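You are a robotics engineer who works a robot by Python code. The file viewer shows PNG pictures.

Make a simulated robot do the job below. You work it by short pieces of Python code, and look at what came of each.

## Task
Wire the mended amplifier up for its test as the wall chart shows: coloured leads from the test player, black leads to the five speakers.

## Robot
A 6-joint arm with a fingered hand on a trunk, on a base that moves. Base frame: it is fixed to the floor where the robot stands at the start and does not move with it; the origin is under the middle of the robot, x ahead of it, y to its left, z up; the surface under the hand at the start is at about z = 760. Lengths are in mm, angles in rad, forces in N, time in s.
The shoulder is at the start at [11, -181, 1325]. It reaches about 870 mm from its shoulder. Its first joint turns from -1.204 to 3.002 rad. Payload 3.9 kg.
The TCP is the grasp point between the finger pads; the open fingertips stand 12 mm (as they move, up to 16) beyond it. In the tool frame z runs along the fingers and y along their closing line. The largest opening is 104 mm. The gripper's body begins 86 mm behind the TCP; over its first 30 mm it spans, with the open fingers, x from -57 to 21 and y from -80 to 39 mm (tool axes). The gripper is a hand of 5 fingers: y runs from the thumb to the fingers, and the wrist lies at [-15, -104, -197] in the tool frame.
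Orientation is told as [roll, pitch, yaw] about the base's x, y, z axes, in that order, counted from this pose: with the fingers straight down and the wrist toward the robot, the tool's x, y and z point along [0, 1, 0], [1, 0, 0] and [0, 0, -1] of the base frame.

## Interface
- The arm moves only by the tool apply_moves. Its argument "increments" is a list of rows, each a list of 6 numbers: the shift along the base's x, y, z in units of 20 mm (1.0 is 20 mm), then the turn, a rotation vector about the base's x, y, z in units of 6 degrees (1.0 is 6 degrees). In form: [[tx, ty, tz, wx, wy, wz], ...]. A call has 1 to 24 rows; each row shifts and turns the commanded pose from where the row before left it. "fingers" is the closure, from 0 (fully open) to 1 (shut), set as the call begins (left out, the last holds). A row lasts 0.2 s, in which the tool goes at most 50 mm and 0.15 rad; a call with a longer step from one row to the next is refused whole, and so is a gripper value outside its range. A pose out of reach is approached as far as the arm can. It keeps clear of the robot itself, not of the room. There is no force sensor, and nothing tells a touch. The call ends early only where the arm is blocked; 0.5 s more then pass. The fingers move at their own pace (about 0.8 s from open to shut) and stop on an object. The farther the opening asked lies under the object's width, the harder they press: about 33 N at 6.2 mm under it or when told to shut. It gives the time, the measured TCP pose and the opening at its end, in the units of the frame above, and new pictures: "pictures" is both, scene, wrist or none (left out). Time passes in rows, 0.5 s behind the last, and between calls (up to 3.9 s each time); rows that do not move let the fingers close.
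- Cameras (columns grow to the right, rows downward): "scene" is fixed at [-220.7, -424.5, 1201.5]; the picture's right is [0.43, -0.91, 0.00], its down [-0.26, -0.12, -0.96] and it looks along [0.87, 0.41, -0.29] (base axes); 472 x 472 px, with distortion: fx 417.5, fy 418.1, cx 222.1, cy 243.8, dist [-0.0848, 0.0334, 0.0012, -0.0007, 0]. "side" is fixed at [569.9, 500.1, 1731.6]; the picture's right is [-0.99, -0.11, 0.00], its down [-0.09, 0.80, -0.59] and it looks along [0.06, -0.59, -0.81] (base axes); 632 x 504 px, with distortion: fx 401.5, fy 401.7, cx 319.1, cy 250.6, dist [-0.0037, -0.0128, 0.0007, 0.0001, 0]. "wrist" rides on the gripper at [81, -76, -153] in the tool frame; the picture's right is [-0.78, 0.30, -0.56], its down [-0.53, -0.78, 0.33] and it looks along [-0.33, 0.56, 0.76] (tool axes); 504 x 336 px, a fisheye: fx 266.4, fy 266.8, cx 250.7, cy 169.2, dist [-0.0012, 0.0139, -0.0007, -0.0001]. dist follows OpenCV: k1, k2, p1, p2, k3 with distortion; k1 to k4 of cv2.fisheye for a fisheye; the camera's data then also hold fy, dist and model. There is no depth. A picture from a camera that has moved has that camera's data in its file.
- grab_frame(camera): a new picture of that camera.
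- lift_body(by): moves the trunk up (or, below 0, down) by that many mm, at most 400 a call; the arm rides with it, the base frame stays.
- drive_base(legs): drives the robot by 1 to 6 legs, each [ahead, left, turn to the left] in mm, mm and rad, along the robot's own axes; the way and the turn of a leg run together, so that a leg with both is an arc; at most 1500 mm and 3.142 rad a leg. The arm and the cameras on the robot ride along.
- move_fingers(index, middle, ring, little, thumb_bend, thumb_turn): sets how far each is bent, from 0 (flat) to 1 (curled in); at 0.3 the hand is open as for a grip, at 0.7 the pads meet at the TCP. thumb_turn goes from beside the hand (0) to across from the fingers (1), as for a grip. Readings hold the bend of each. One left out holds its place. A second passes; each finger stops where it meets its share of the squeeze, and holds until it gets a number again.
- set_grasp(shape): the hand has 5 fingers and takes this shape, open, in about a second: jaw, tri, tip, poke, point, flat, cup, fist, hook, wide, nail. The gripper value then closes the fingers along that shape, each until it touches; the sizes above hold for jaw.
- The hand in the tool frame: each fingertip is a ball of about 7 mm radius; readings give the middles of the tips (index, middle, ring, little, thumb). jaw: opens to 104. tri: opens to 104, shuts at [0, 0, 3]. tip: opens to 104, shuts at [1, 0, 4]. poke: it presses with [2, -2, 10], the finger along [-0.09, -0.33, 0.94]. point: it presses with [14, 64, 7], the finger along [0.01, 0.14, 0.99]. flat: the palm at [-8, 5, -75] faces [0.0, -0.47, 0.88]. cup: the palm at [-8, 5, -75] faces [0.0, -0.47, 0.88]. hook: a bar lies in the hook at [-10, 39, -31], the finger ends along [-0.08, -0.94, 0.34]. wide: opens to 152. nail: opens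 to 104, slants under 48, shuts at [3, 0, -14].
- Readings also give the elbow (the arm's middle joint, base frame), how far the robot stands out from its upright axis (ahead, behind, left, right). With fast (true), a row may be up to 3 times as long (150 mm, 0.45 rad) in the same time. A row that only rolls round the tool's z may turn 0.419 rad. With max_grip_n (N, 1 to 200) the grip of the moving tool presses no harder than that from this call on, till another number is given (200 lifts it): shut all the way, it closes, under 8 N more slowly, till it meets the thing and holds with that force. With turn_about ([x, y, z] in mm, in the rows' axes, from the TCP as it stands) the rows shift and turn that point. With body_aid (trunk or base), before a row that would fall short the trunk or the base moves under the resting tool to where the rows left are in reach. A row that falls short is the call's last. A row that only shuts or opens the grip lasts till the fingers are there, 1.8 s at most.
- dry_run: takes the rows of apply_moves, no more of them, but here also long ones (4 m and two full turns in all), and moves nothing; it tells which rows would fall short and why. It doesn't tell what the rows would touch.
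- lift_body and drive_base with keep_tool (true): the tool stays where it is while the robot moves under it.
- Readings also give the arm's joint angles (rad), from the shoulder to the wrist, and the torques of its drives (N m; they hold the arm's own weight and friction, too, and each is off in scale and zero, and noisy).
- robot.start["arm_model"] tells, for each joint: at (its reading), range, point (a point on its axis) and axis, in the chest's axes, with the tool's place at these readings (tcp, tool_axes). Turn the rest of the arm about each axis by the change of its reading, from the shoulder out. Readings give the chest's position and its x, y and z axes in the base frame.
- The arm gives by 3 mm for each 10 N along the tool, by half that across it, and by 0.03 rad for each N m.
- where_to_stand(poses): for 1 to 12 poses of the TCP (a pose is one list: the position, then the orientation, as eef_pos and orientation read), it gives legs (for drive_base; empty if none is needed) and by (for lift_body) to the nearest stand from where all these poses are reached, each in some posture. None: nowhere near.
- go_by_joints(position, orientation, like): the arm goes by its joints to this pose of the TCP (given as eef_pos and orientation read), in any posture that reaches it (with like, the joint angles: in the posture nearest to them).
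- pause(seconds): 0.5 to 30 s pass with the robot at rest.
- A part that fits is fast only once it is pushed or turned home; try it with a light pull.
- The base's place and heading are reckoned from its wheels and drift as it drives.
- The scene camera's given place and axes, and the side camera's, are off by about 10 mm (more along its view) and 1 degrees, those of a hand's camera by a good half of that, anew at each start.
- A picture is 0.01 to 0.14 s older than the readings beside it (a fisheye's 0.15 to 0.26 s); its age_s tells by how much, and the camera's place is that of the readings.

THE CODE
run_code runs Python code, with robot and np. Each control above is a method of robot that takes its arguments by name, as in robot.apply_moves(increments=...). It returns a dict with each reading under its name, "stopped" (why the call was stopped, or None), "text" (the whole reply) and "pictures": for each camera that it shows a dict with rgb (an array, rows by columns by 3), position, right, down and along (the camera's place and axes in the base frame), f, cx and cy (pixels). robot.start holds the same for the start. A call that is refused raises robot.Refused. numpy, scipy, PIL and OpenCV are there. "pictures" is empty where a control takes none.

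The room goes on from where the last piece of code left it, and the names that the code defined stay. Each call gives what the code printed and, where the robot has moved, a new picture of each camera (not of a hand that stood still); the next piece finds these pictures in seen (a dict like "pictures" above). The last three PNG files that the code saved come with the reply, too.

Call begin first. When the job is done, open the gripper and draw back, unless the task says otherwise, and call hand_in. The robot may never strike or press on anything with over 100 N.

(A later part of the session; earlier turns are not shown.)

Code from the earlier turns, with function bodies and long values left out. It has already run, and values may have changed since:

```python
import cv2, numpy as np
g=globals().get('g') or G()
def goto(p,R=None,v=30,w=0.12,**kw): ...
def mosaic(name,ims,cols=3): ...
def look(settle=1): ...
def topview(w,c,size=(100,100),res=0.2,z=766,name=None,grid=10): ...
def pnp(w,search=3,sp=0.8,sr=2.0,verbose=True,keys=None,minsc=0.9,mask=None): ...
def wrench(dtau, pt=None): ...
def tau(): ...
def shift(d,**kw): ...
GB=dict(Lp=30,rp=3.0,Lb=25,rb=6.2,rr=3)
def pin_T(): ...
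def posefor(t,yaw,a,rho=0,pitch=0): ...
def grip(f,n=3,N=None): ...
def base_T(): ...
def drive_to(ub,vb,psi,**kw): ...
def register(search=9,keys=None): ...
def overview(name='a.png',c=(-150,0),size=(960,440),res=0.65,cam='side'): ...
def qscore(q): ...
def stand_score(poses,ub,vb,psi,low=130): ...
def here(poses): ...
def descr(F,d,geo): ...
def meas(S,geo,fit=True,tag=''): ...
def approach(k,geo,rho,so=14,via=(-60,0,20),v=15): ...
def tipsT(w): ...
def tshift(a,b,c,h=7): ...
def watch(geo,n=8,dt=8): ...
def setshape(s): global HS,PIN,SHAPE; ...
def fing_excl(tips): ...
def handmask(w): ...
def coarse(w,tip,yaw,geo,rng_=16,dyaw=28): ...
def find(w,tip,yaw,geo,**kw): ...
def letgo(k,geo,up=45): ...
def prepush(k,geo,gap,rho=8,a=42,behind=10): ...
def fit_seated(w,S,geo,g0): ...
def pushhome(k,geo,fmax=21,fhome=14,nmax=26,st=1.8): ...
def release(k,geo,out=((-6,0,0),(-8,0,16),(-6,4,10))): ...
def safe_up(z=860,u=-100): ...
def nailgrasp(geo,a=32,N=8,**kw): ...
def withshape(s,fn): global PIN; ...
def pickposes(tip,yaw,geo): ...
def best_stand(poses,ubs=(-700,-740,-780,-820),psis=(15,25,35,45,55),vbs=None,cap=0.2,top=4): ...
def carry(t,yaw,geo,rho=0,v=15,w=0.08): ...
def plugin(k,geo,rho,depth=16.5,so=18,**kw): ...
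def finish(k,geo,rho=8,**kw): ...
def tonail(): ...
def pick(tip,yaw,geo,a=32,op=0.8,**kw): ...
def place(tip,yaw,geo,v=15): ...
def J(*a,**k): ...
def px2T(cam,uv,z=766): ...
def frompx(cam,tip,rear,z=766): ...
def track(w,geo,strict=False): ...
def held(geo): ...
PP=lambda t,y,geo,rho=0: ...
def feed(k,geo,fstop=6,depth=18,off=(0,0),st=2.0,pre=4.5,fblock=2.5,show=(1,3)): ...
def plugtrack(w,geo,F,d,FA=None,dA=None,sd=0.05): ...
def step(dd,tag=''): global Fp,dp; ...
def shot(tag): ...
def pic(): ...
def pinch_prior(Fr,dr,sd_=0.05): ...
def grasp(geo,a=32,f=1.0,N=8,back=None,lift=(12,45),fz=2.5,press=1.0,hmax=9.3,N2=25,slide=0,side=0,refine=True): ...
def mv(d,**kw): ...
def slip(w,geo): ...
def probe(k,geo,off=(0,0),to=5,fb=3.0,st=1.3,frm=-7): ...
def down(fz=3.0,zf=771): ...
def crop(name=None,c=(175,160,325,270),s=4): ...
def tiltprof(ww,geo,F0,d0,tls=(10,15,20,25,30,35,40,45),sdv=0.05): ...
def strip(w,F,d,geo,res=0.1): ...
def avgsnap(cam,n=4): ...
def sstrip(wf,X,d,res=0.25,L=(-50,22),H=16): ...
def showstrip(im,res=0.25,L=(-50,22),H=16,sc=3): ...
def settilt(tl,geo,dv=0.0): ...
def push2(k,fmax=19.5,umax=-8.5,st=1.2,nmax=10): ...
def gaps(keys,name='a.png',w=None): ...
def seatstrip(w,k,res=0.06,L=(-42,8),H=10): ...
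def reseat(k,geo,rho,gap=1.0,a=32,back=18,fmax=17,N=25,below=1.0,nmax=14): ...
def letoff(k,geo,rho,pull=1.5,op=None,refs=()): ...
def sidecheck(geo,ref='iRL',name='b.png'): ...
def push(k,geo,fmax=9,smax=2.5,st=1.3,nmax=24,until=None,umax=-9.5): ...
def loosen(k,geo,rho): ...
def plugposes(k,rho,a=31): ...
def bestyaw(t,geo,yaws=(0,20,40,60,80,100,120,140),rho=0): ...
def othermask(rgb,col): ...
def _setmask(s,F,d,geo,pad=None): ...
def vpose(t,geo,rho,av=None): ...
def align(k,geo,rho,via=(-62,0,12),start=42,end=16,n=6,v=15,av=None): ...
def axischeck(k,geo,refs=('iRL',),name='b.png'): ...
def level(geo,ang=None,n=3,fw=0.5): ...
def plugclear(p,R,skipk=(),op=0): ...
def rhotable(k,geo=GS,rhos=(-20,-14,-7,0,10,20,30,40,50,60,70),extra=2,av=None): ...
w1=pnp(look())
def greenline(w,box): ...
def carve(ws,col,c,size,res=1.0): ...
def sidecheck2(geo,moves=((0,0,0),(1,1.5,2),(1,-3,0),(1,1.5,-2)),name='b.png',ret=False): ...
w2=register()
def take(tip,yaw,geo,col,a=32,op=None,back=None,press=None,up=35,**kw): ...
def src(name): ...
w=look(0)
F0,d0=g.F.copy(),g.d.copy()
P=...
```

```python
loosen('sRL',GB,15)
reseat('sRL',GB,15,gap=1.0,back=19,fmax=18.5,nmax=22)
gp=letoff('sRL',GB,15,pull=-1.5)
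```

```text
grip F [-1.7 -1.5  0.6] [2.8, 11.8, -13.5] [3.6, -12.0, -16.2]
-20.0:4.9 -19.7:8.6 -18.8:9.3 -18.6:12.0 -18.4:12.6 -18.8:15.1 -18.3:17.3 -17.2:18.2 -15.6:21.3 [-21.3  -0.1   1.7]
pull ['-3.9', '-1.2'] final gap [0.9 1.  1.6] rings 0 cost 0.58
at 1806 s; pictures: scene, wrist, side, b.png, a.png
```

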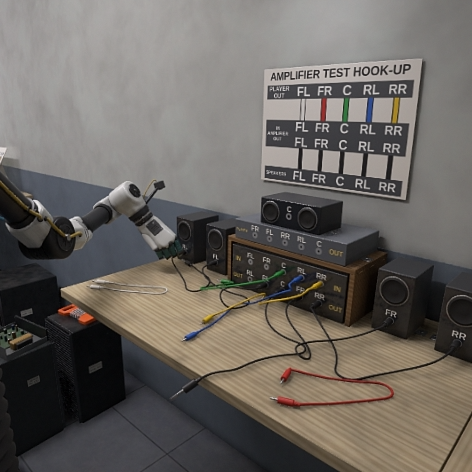

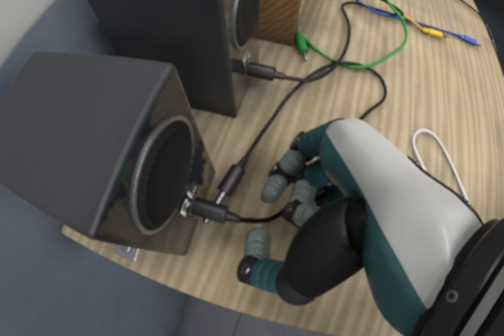

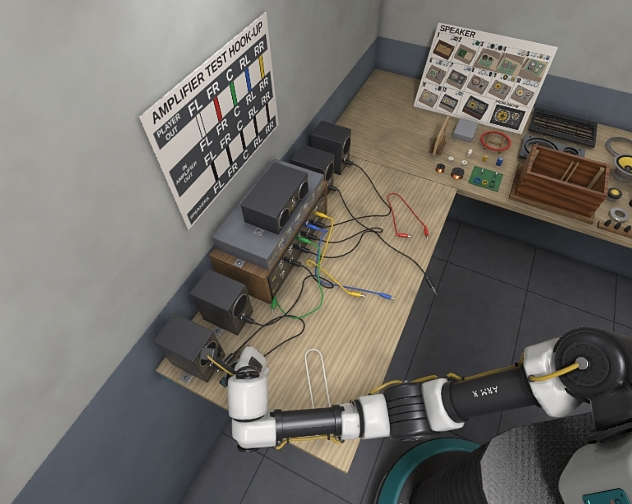

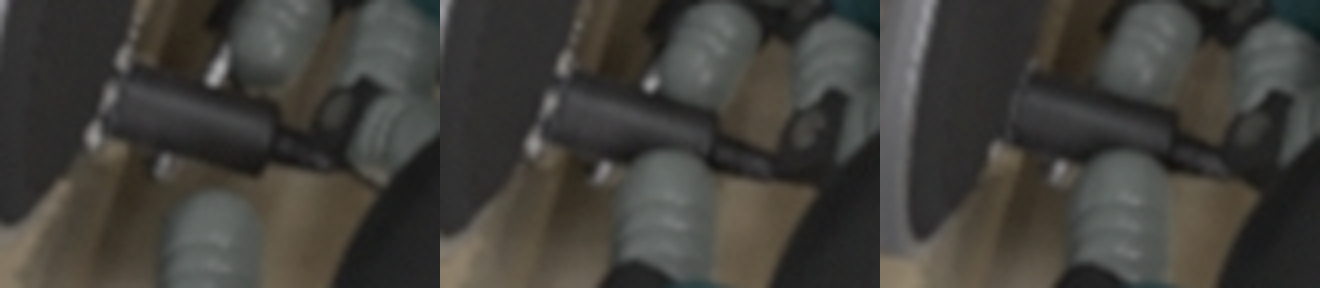

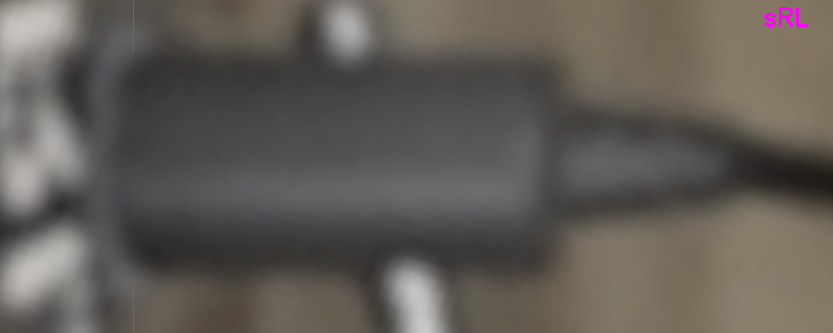

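```python
shift((-30,0,35),n=4)
J(*posefor((-150,260,850),75,32))
w=look(); w=pnp(w); topview(w,(-70,250),(400,280),0.33,name='a.png',grid=20)
overview('b.png',c=(-120,200),size=(560,400),res=0.45)
```

```text
jgoto: no good posture None
Traceback (most recent call last):
  File "code220", line 2, in <module>
    J(*posefor((-150,260,850),75,32))
    ~^^^^^^^^^^^^^^^^^^^^^^^^^^^^^^^^
RuntimeError: jgoto failed
at 1807 s; pictures: scene, wrist, side
```

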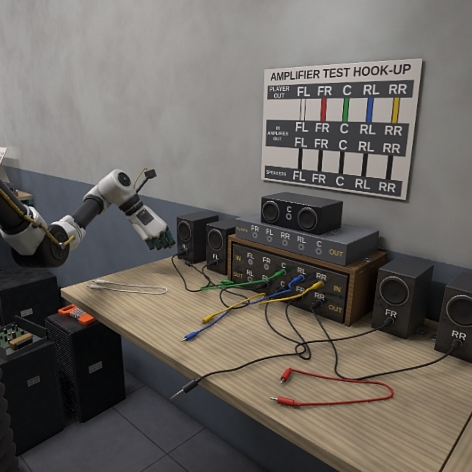

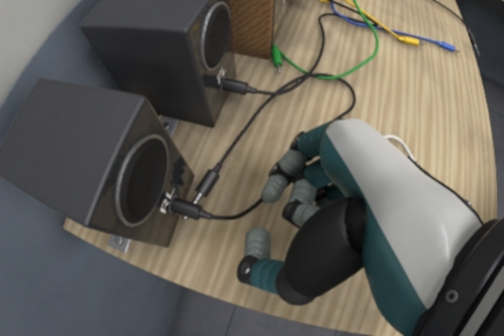

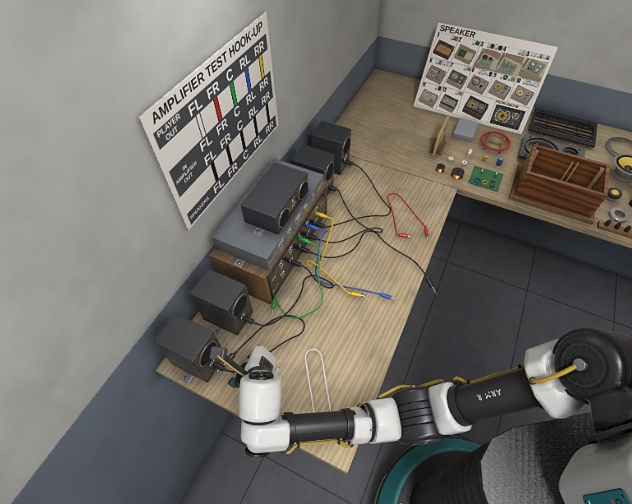

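```python
w=look(); topview(w,(-70,250),(400,280),0.33,name='a.png',grid=20)
overview('b.png',c=(-120,200),size=(560,400),res=0.45)
for t in [(-25,280,769),(-60,290,769),(-100,280,769),(-130,260,769),(-130,260,830)]:
    print(t,[(y,here([posefor(t,y,32)])[0]) for y in (20,40,60,80,100,120,140)])
```

```text
(-25, 280, 769) [(20, np.float64(0.4)), (40, np.float64(0.47)), (60, np.float64(0.5)), (80, np.float64(0.47)), (100, np.float64(0.4)), (120, np.float64(0.18)), (140, None)]
(-60, 290, 769) [(20, 0.4), (40, 0.44), (60, 0.56), (80, np.float64(0.48)), (100, np.float64(0.5)), (120, np.float64(0.35)), (140, np.float64(0.0))]
(-100, 280, 769) [(20, 0.32), (40, 0.41), (60, 0.57), (80, np.float64(0.42)), (100, np.float64(0.38)), (120, np.float64(0.47)), (140, np.float64(0.29))]
(-130, 260, 769) [(20, 0.31), (40, 0.43), (60, 0.57), (80, np.float64(0.32)), (100, np.float64(0.21)), (120, np.float64(0.5)), (140, np.float64(0.38))]
(-130, 260, 830) [(20, 0.38), (40, 0.51), (60, 0.49), (80, np.float64(0.19)), (100, np.float64(-0.2)), (120, np.float64(0.35)), (140, np.float64(0.47))]
at 1808 s; pictures: scene, wrist, side, a.png, b.png
```

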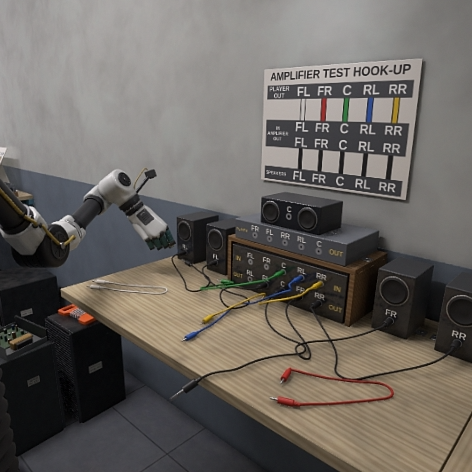

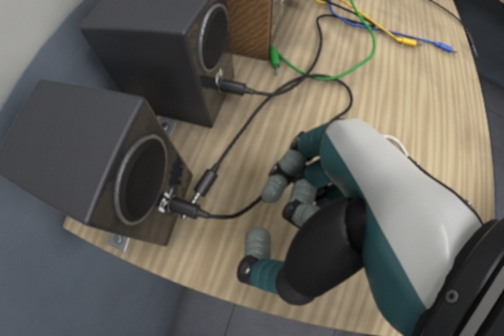

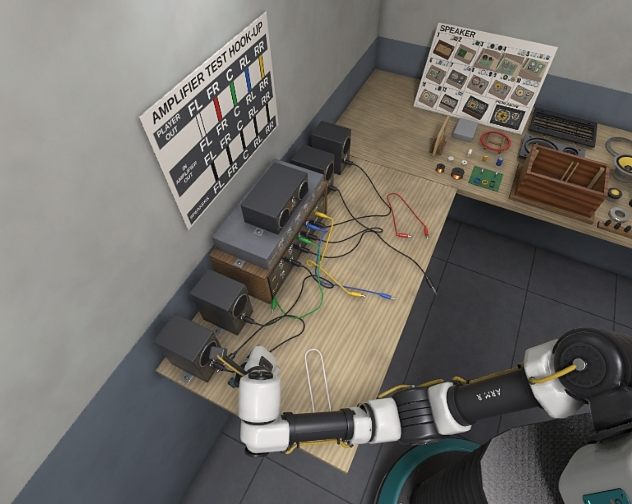

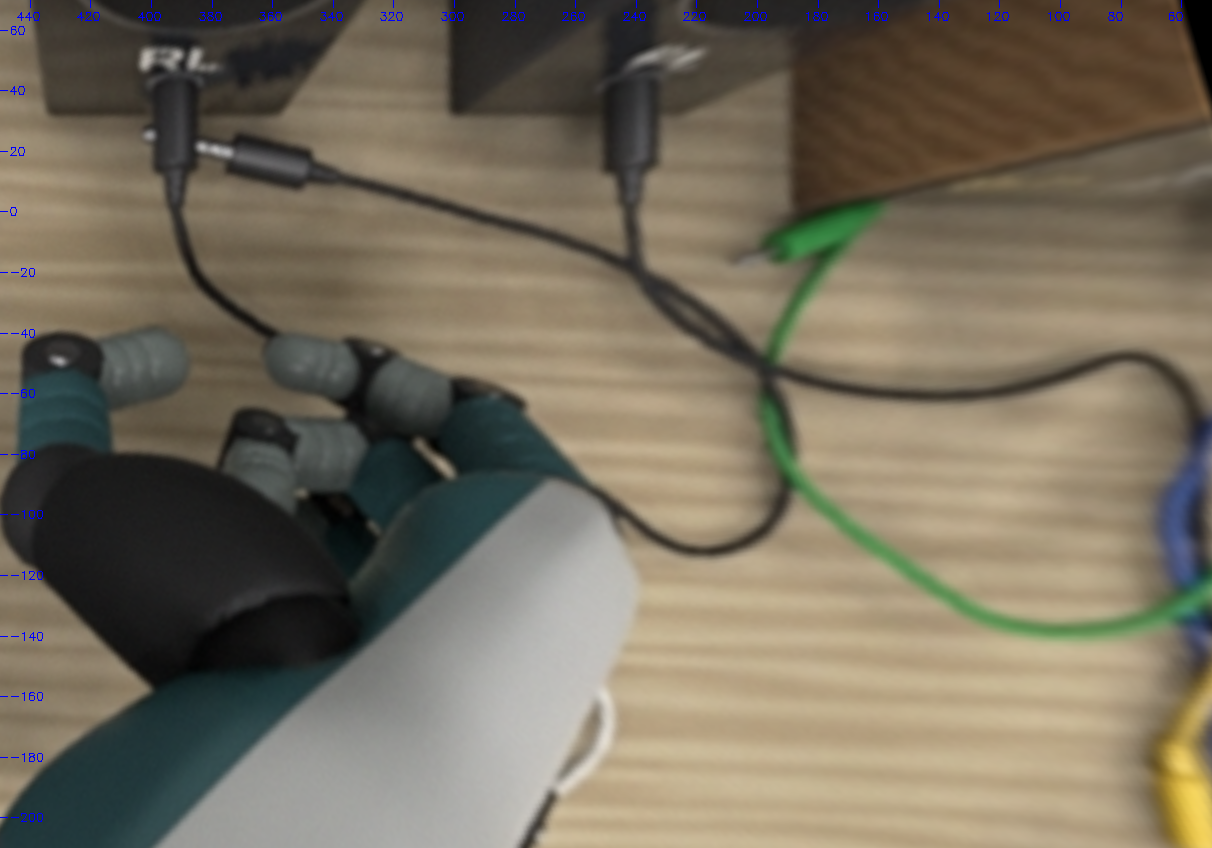

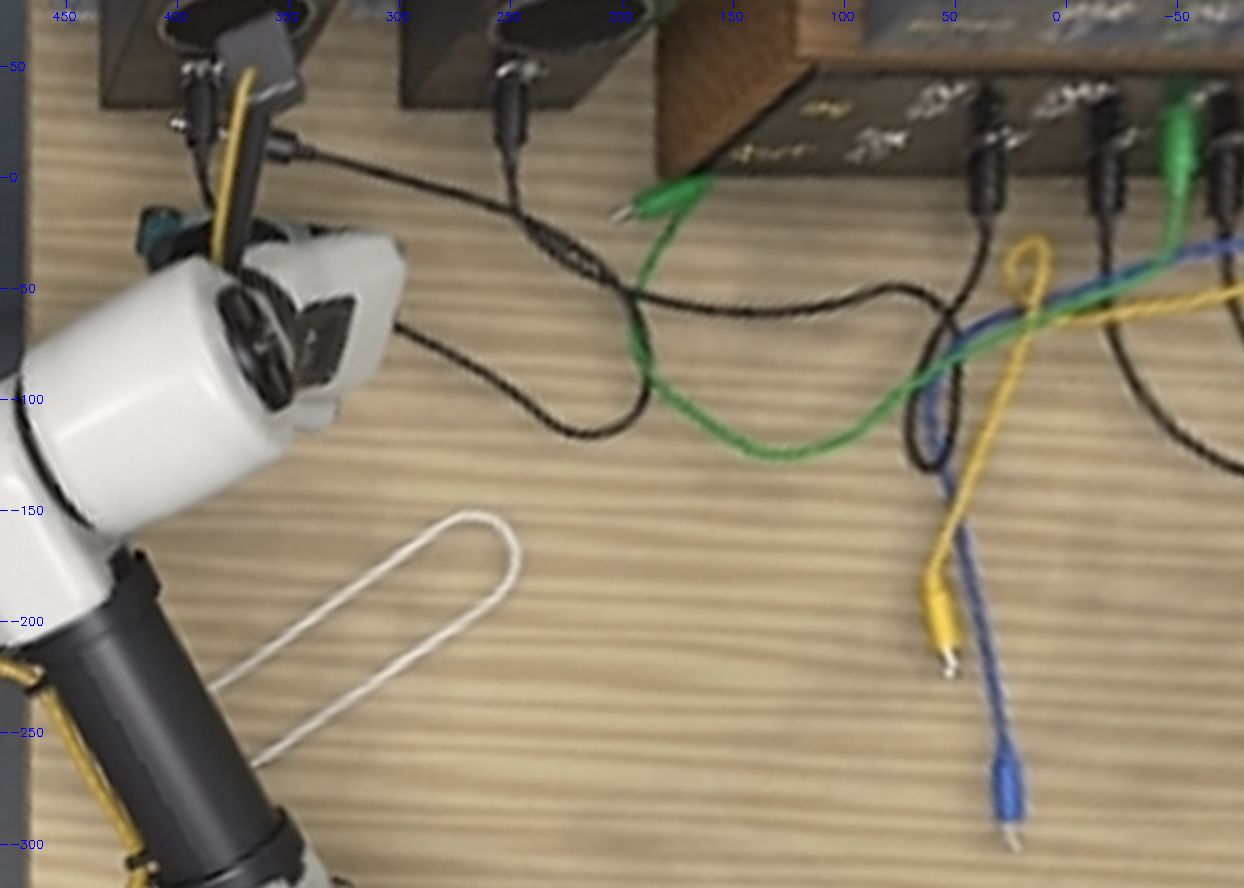

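```python
print(here([posefor((-125,165,820),52,25),posefor((-105,160,769),52,25),posefor((-215,140,790),40,25)]))
J(*posefor((-140,170,830),52,25))
w1=pnp(look()); topview(w1,(-80,190),(240,200),0.25,name='a.png',grid=20)
goto(*posefor((-165,140,815),30,25),v=15)
w2=pnp(look()); topview(w2,(-80,190),(240,200),0.25,name='b.png',grid=20)
P=carve([w1,w2],'green',(-80,160,800),(160,120))
for v in range(110,215,10):
    m=(np.abs(P[:,1]-v)<1)&(P[:,0]<-65)
    if m.any(): print(v,P[m].mean(0).round(1),P[m].std(0).round(1))
```

```text
[None, np.float64(0.61), None]
jgoto: no good posture None
Traceback (most recent call last):
  File "code222", line 2, in <module>
    J(*posefor((-140,170,830),52,25))
    ~^^^^^^^^^^^^^^^^^^^^^^^^^^^^^^^^
RuntimeError: jgoto failed
at 1808 s; pictures: none, as the robot has not moved
```

```python
print(src('plugposes')); print(src('pickposes')); print(src('qscore')); print(np.round(base_T(),1))
A=[posefor((-125,165,820),52,25),posefor((-105,160,769),52,25),posefor((-215,140,790),40,25)]
B=[posefor((-105,215,820),80,25),posefor((-105,215,769),80,25),posefor((-190,280,780),80,25)]
C=plugposes('oRL',0)
D=pickposes((-70,262),37,GB)
for ub,vb,psi in [(-749,387,35),(-802,240,35),(-802,300,35),(-802,340,35),(-802,385,35),(-840,300,35),(-840,360,35),(-802,300,20),(-802,360,20),(-840,380,20),(-780,260,45)]:
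    print(ub,vb,psi,[round(stand_score(X,ub,vb,psi),2) for X in (A,B,C,D)])
```

```text
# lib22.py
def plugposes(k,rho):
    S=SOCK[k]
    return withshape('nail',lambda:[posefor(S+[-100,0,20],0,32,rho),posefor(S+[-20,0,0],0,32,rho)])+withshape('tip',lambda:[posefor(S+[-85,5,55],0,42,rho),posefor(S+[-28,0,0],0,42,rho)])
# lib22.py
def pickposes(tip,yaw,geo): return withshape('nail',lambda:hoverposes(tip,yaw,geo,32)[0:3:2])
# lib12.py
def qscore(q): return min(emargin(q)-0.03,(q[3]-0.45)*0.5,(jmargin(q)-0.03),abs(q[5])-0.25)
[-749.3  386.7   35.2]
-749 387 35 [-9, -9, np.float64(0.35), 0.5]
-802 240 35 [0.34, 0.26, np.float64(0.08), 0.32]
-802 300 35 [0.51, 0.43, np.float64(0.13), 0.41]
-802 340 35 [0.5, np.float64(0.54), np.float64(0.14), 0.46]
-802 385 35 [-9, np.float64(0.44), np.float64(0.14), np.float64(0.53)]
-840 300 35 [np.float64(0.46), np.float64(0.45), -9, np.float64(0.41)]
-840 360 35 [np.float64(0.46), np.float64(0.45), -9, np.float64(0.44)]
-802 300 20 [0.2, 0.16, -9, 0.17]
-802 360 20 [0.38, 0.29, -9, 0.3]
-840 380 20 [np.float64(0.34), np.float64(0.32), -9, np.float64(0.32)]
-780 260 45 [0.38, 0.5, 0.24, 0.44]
at 1808 s; pictures: none, as the robot has not moved
```

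```python
print([round(stand_score(X,-785,305,38),2) for X in (A,B,C,D)])
J(*posefor((-150,330,850),45,30))
drive_to(-785,305,38)
J(*posefor((-140,170,830),52,25))
look(2); register()
w1=pnp(look()); topview(w1,(-80,190),(240,200),0.25,name='a.png',grid=20)
goto(*posefor((-165,140,815),30,25),v=15)
w2=pnp(look()); topview(w2,(-80,190),(240,200),0.25,name='b.png',grid=20)
P=carve([w1,w2],'green',(-80,160,800),(160,120))
for v in range(110,215,10):
    m=(np.abs(P[:,1]-v)<1)&(P[:,0]<-65)
    if m.any(): print(v,P[m].mean(0).round(1),P[m].std(0).round(1))
```

```text
[0.43, 0.5, np.float64(0.24), 0.42]
base [-784.2  308.5   38. ]
pnp ['iFL', 'iFR', 'oRL', 'pRR', 'pRL', 'pC'] rms 0.04 max 0.09 d(uvz) [-2.39  0.    0.09] rot [-0.1  0.8 -0.2] sd [0.29 0.21 0.47]
pnp ['iFL', 'iFR', 'oRL', 'pRR', 'pRL', 'pC'] rms 0.05 max 0.08 d(uvz) [-0.04 -0.11  0.2 ] rot [0.4 0.5 0.2] sd [0.28 0.19 0.42]
frame -19.489110479652684 [ 707.8  -173.06    0.13] base [-786.7  308.5   38. ]
pnp ['iFL', 'iFR', 'oRL', 'pRR', 'pRL', 'pC'] rms 0.04 max 0.06 d(uvz) [0.07 0.04 0.09] rot [-0.1  0.4  0. ] sd [0.23 0.15 0.3 ]
pnp ['iFL', 'iFR', 'oRL'] rms 0.04 max 0.08 d(uvz) [ 0.78 -0.53 -0.17] rot [-0.6 -0.4 -0.9] sd [0.32 0.3  0.33]
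130 [-124.4  130.   770.1] [2.  0.  5.5]
140 [-127.3  140.   779.3] [ 3.9  0.  11. ]
150 [-124.8  150.   779. ] [ 5.4  0.  11.3]
160 [-119.9  160.   779.5] [ 6.3  0.  11.4]
170 [-113.8  170.   779.9] [ 6.5  0.  11.2]
180 [-106.3  180.   779.5] [ 6.5  0.  11.2]
190 [-94.9 190.  777.1] [ 7.9  0.  10.8]
at 1817 s; pictures: scene, wrist, side, a.png, b.png
```

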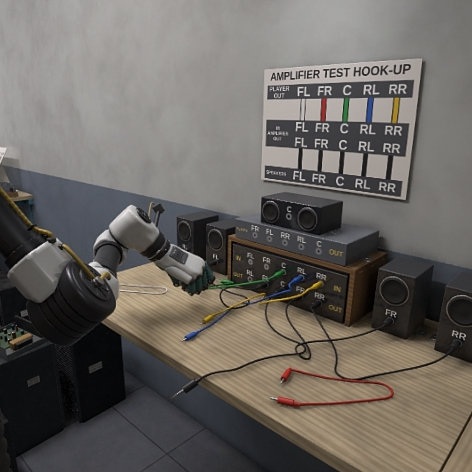

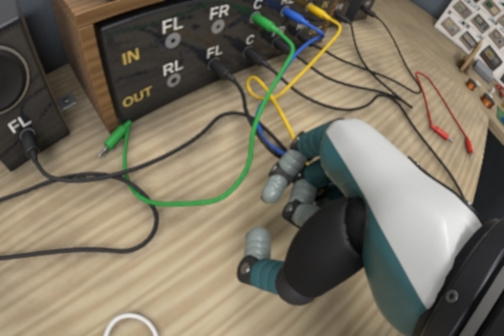

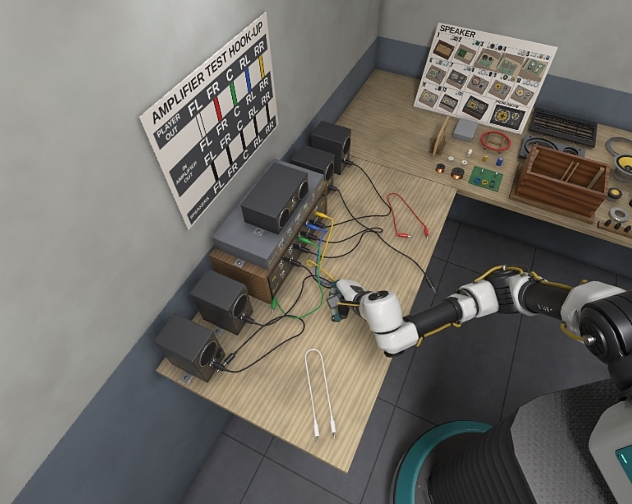

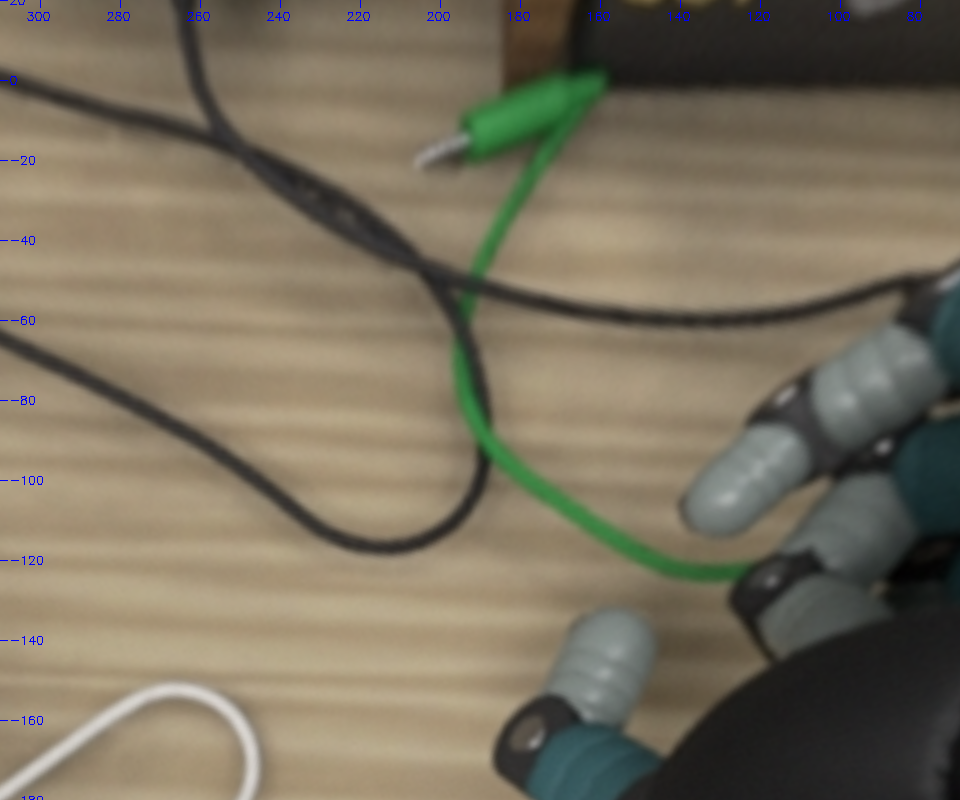

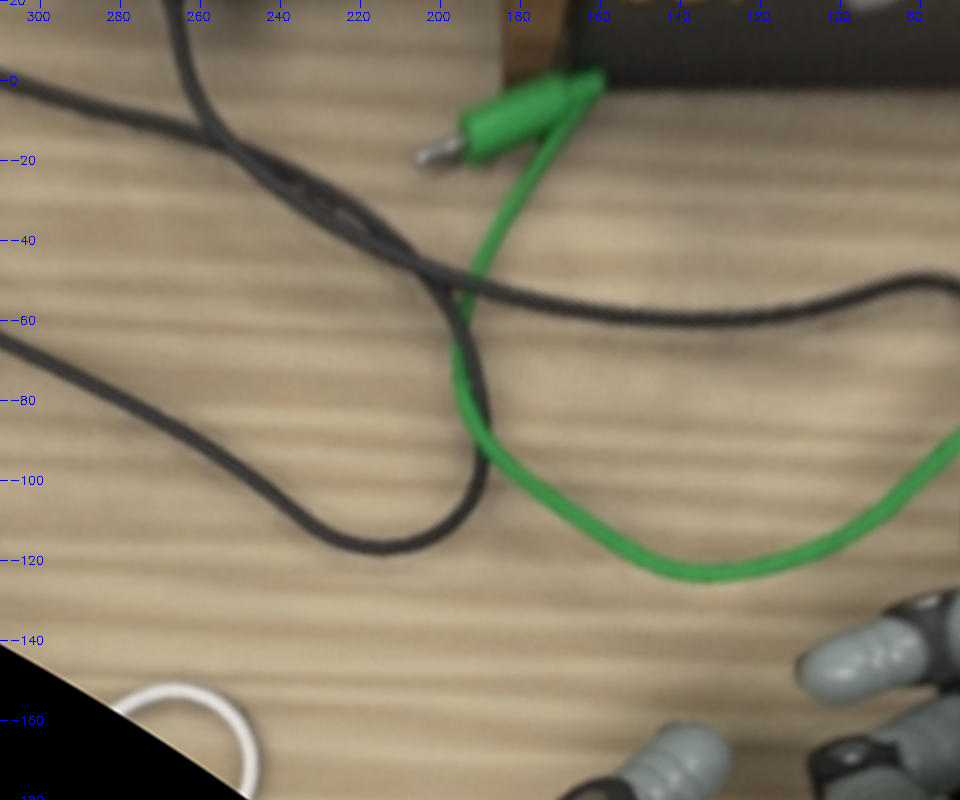

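```python
g.col='green'
grip(0.86,3,8)
goto(*posefor((-105,171,790),53,22),v=15); goto(*posefor((-105,171,776),53,22),v=6)
i0=crop(); down(); i1=crop()
shift((0,0,-1.5)); grip(1.0,6,8); i2=crop(); print(g.r['opening'],g.r['fingertips'][0],g.r['fingertips'][4])
shift((0,0,10),n=3); i3=crop(); print(g.r['opening'])
mosaic('a.png',[i0,i1,i2,i3],2)
```

```text
down at 7.9 [ 0.7 -1.   4.5]
0.0 [5.6, 1.5, -14.4] [3.9, -10.7, -16.3]
0.0
at 1830 s; pictures: scene, wrist, side, a.png
```

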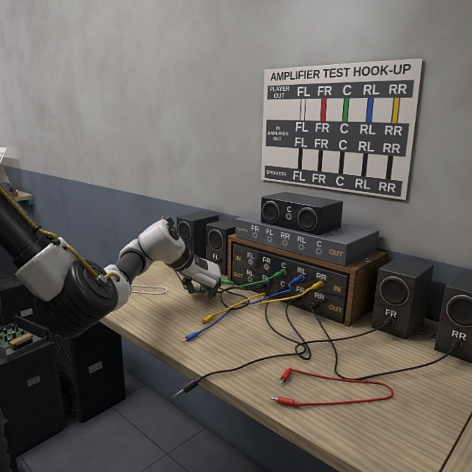

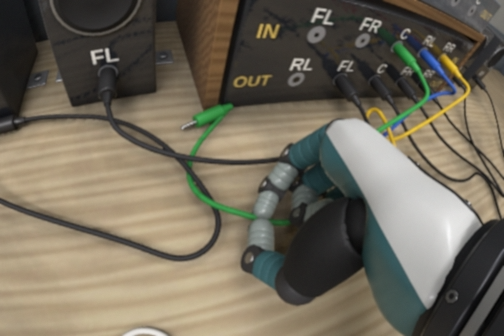

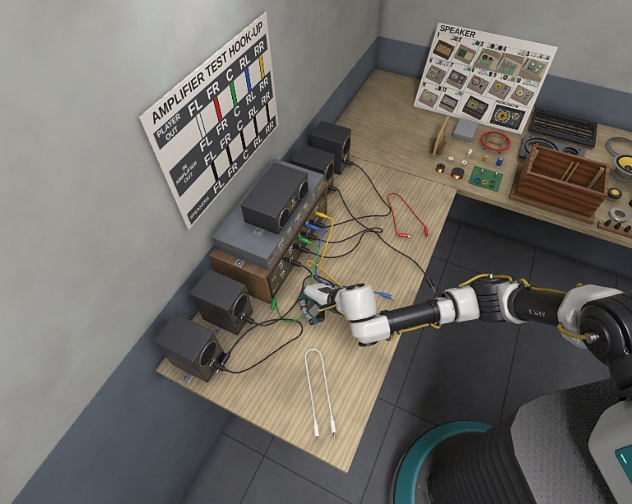

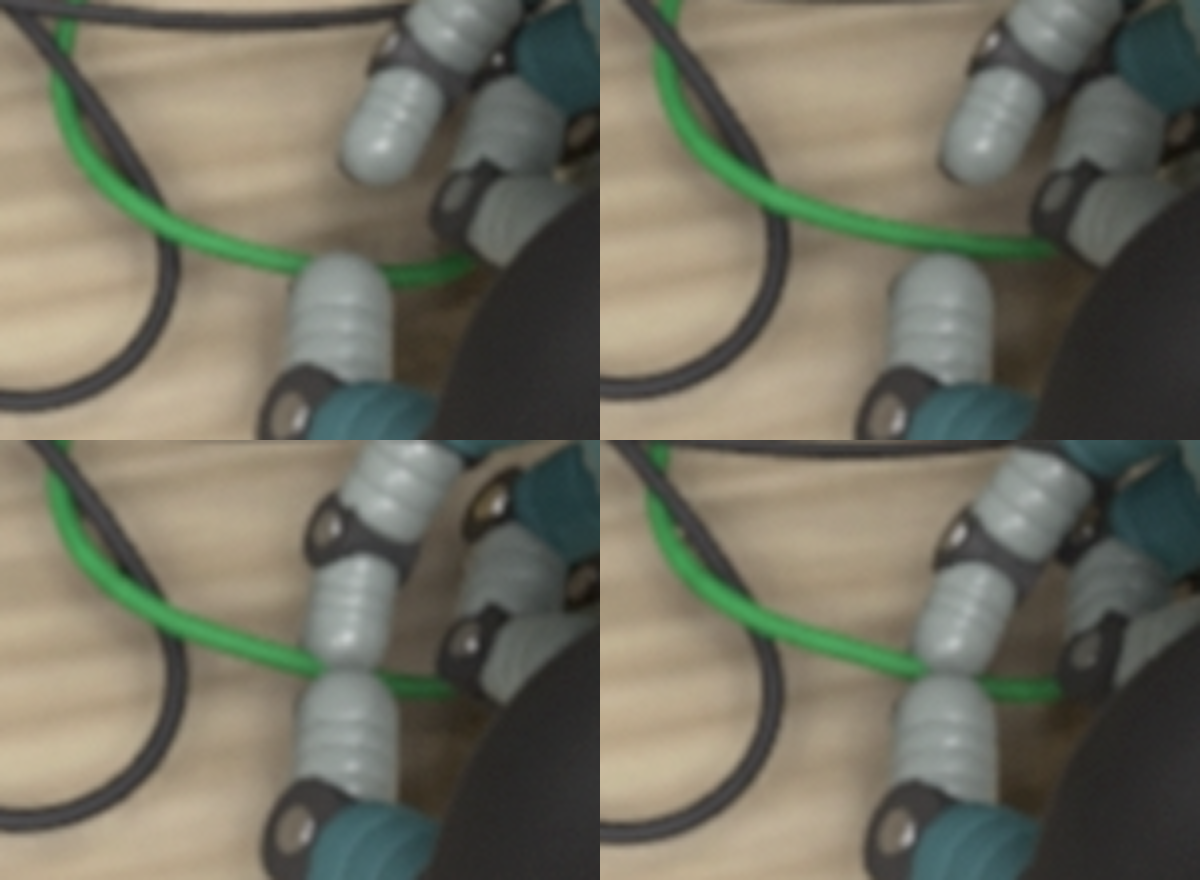

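```python
print(pin_T()); i0=crop(); shift((0,0,10),n=3); look(1); i1=crop(); print(pin_T()); mosaic('a.png',[i0,i1],2)
```

```text
[-103.91  171.77  773.72]
[-103.7   170.81  783.82]
at 1831 s; pictures: scene, wrist, side, a.png
```

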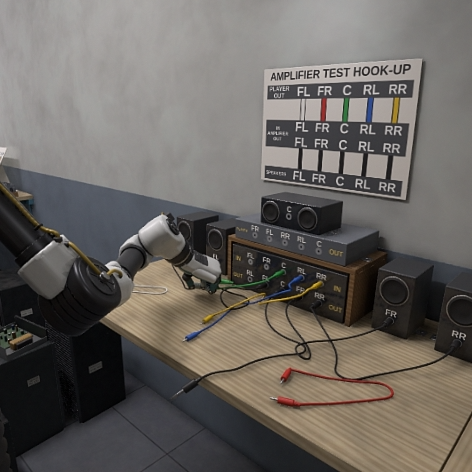

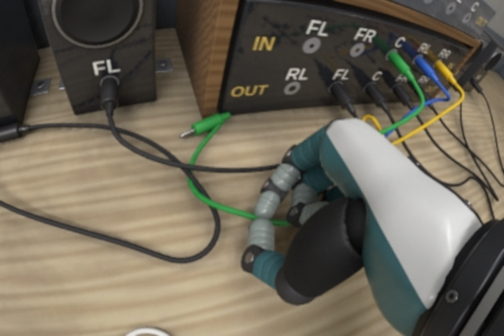

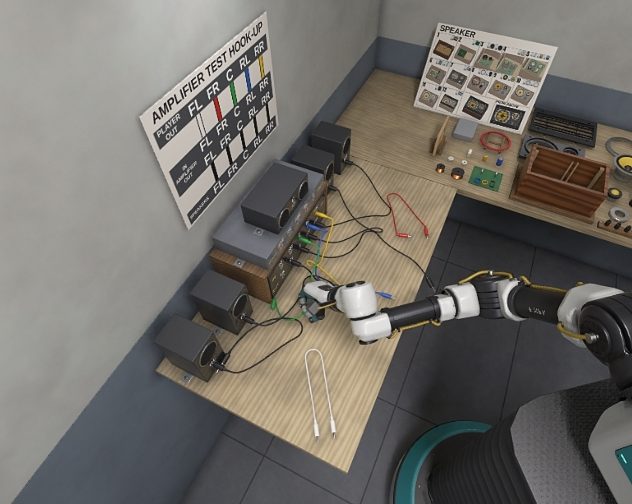

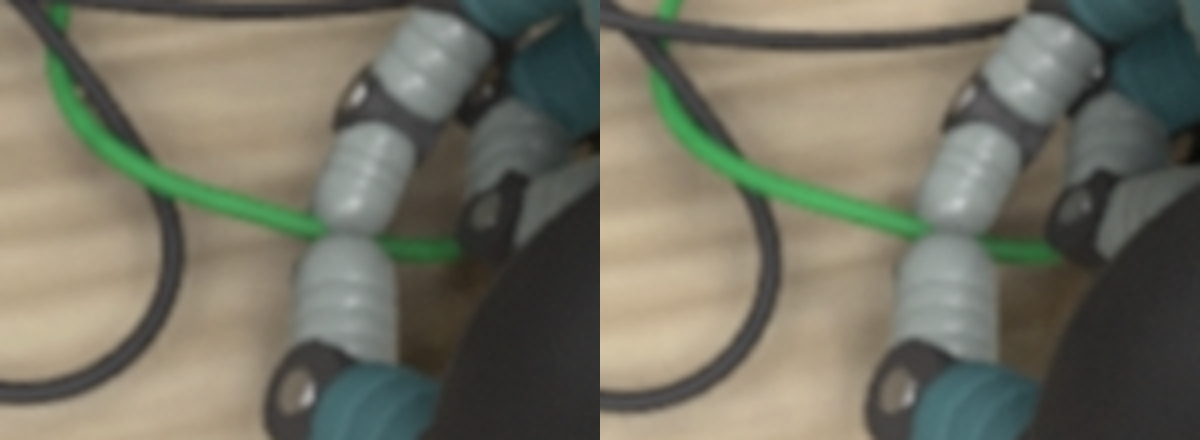

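```python
t0=tau(); ims=[]
for d in [(-25,-3,-3),(-25,-5,0),(-20,-6,0)]:
    shift(d,n=5); w=look(); ims.append(topview(w,(-90,190),(240,240),0.5,grid=40)); print(pin_T().round(0),wrench(tau()-t0).round(1))
mosaic('a.png',ims,3)
```

```text
[-128.  169.  781.] [-0.3 -0.   0.5]
[-153.  162.  782.] [ 1.9 -1.   1.6]
[-171.  156.  781.] [ 6.8 -4.9  3.9]
at 1838 s; pictures: scene, wrist, side, a.png
```

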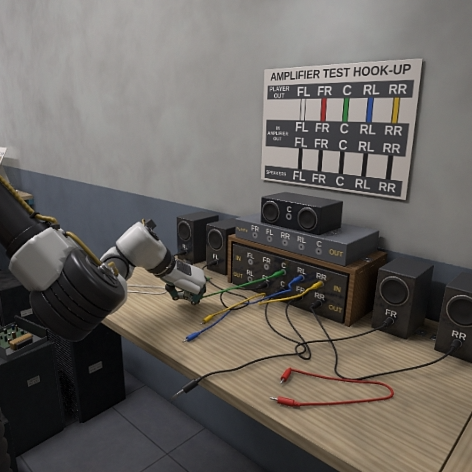

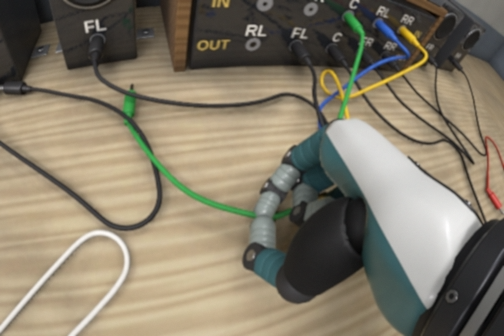

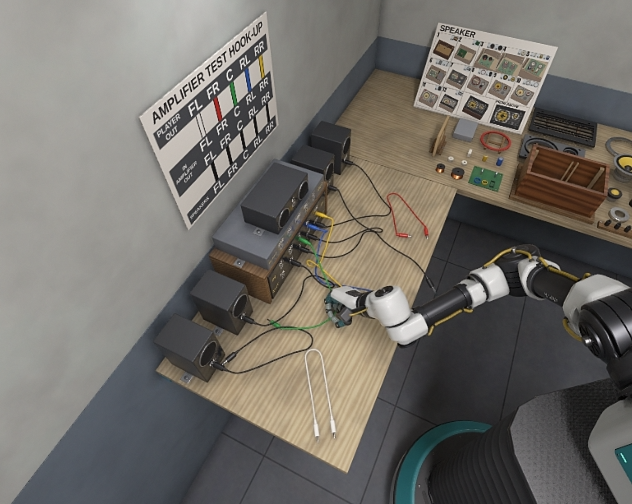

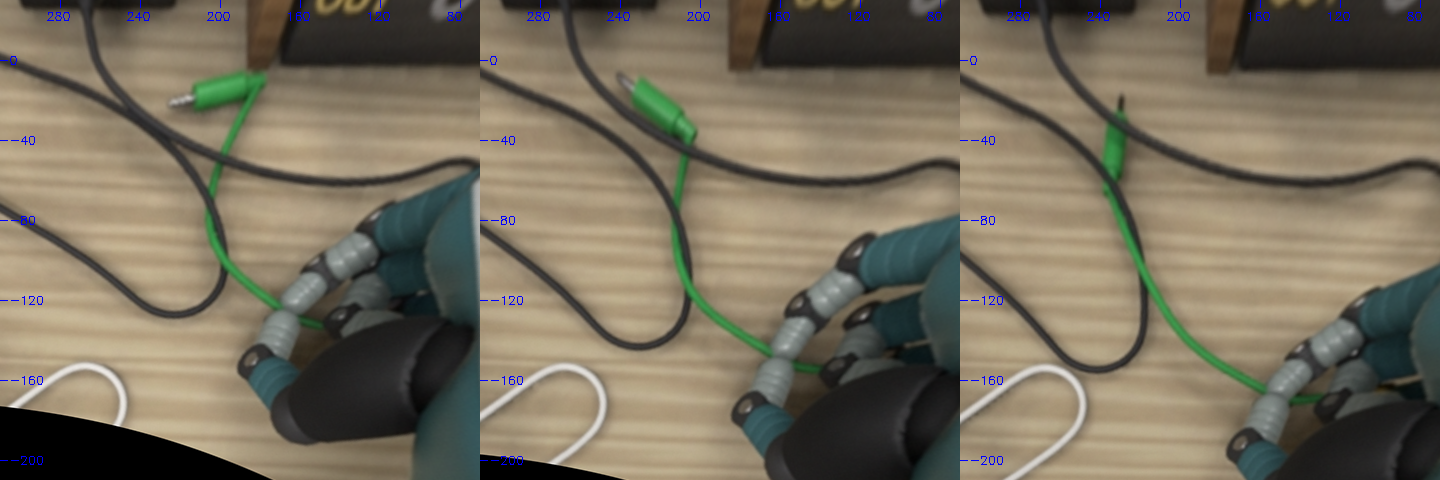

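```python
ims=[]
for d in [(12,-25,0),(-4,-25,2),(-12,-28,2)]:
    shift(d,n=5); w=look(); ims.append(topview(w,(-100,210),(300,260),0.6,grid=40)); F=wrench(tau()-t0); print(pin_T().round(0),F.round(1))
    if np.linalg.norm(F)>4: break
mosaic('a.png',ims,3)
```

```text
[-162.  132.  780.] [-1.4  1.8  2.1]
[-166.  106.  783.] [-4.5  2.7  5.3]
at 1842 s; pictures: scene, wrist, side, a.png
```

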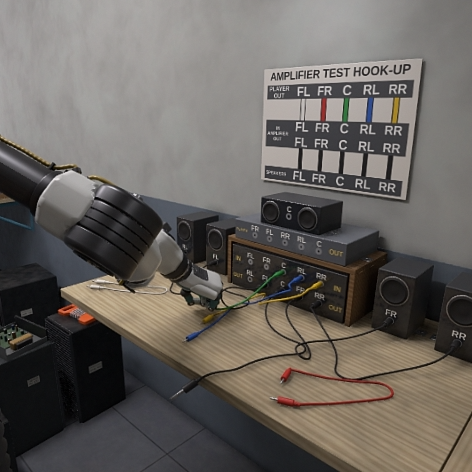

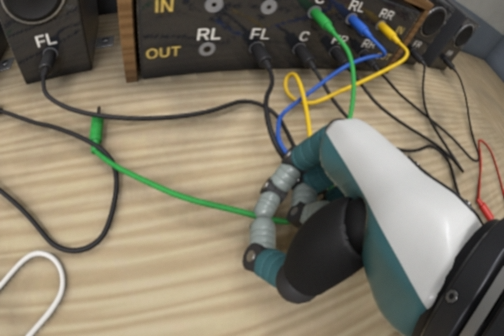

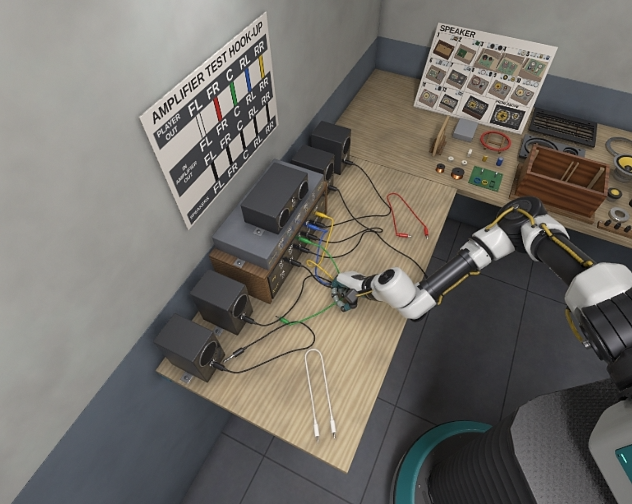

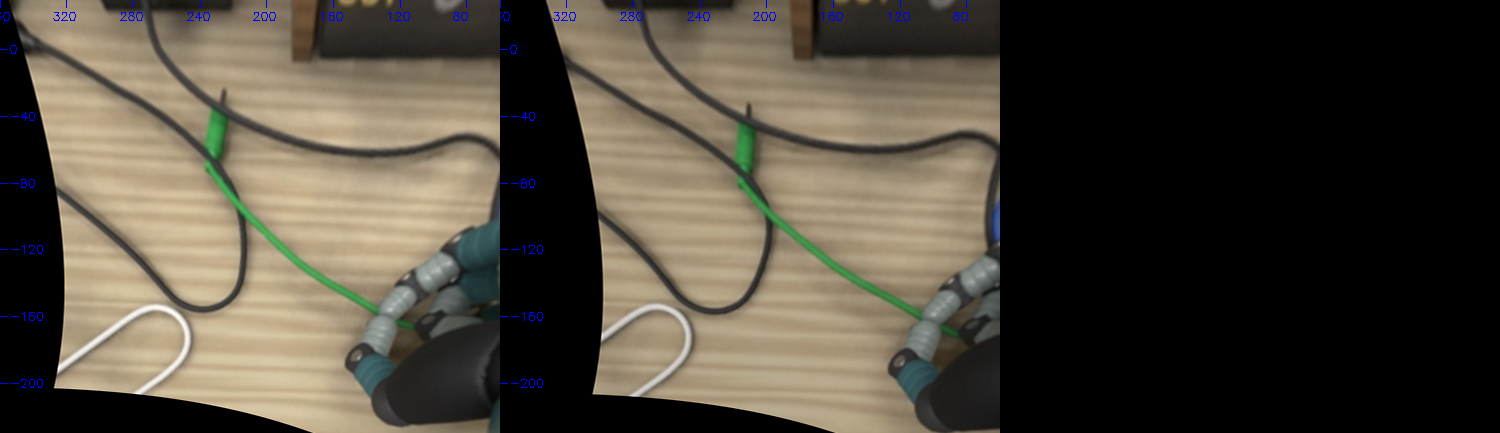

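```python
print(g.q, qscore(g.q))
for t in [(-180,75,785),(-195,45,788),(-205,15,790)]:
    print(t,[(y,here([posefor(t,y,22)])[0]) for y in (20,35,53,70)])
```

```text
[-0.56  1.13  0.    1.88  0.09 -0.96  2.22] 0.5569200000000001
(-180, 75, 785) [(20, 0.46), (35, 0.53), (53, None), (70, None)]
(-195, 45, 788) [(20, 0.32), (35, None), (53, None), (70, None)]
(-205, 15, 790) [(20, None), (35, None), (53, None), (70, None)]
at 1842 s; pictures: none, as the robot has not moved
```

```python
ims=[]
for t,y in [((-176,85,784),38),((-186,65,786),28),((-194,45,788),20)]:
    J(*posefor(t,y,22),v=6,w=0.05); w=look(); ims.append(topview(w,(-110,200),(340,260),0.7,grid=40)); print(pin_T().round(0),round(qscore(g.q),2))
mosaic('a.png',ims,3); overview('b.png',c=(-120,200),size=(560,400),res=0.45)
```

```text
[-175.   86.  783.] 0.56
[-187.   64.  787.] 0.5
[-194.   46.  787.] 0.37
at 1850 s; pictures: scene, wrist, side, a.png, b.png
```

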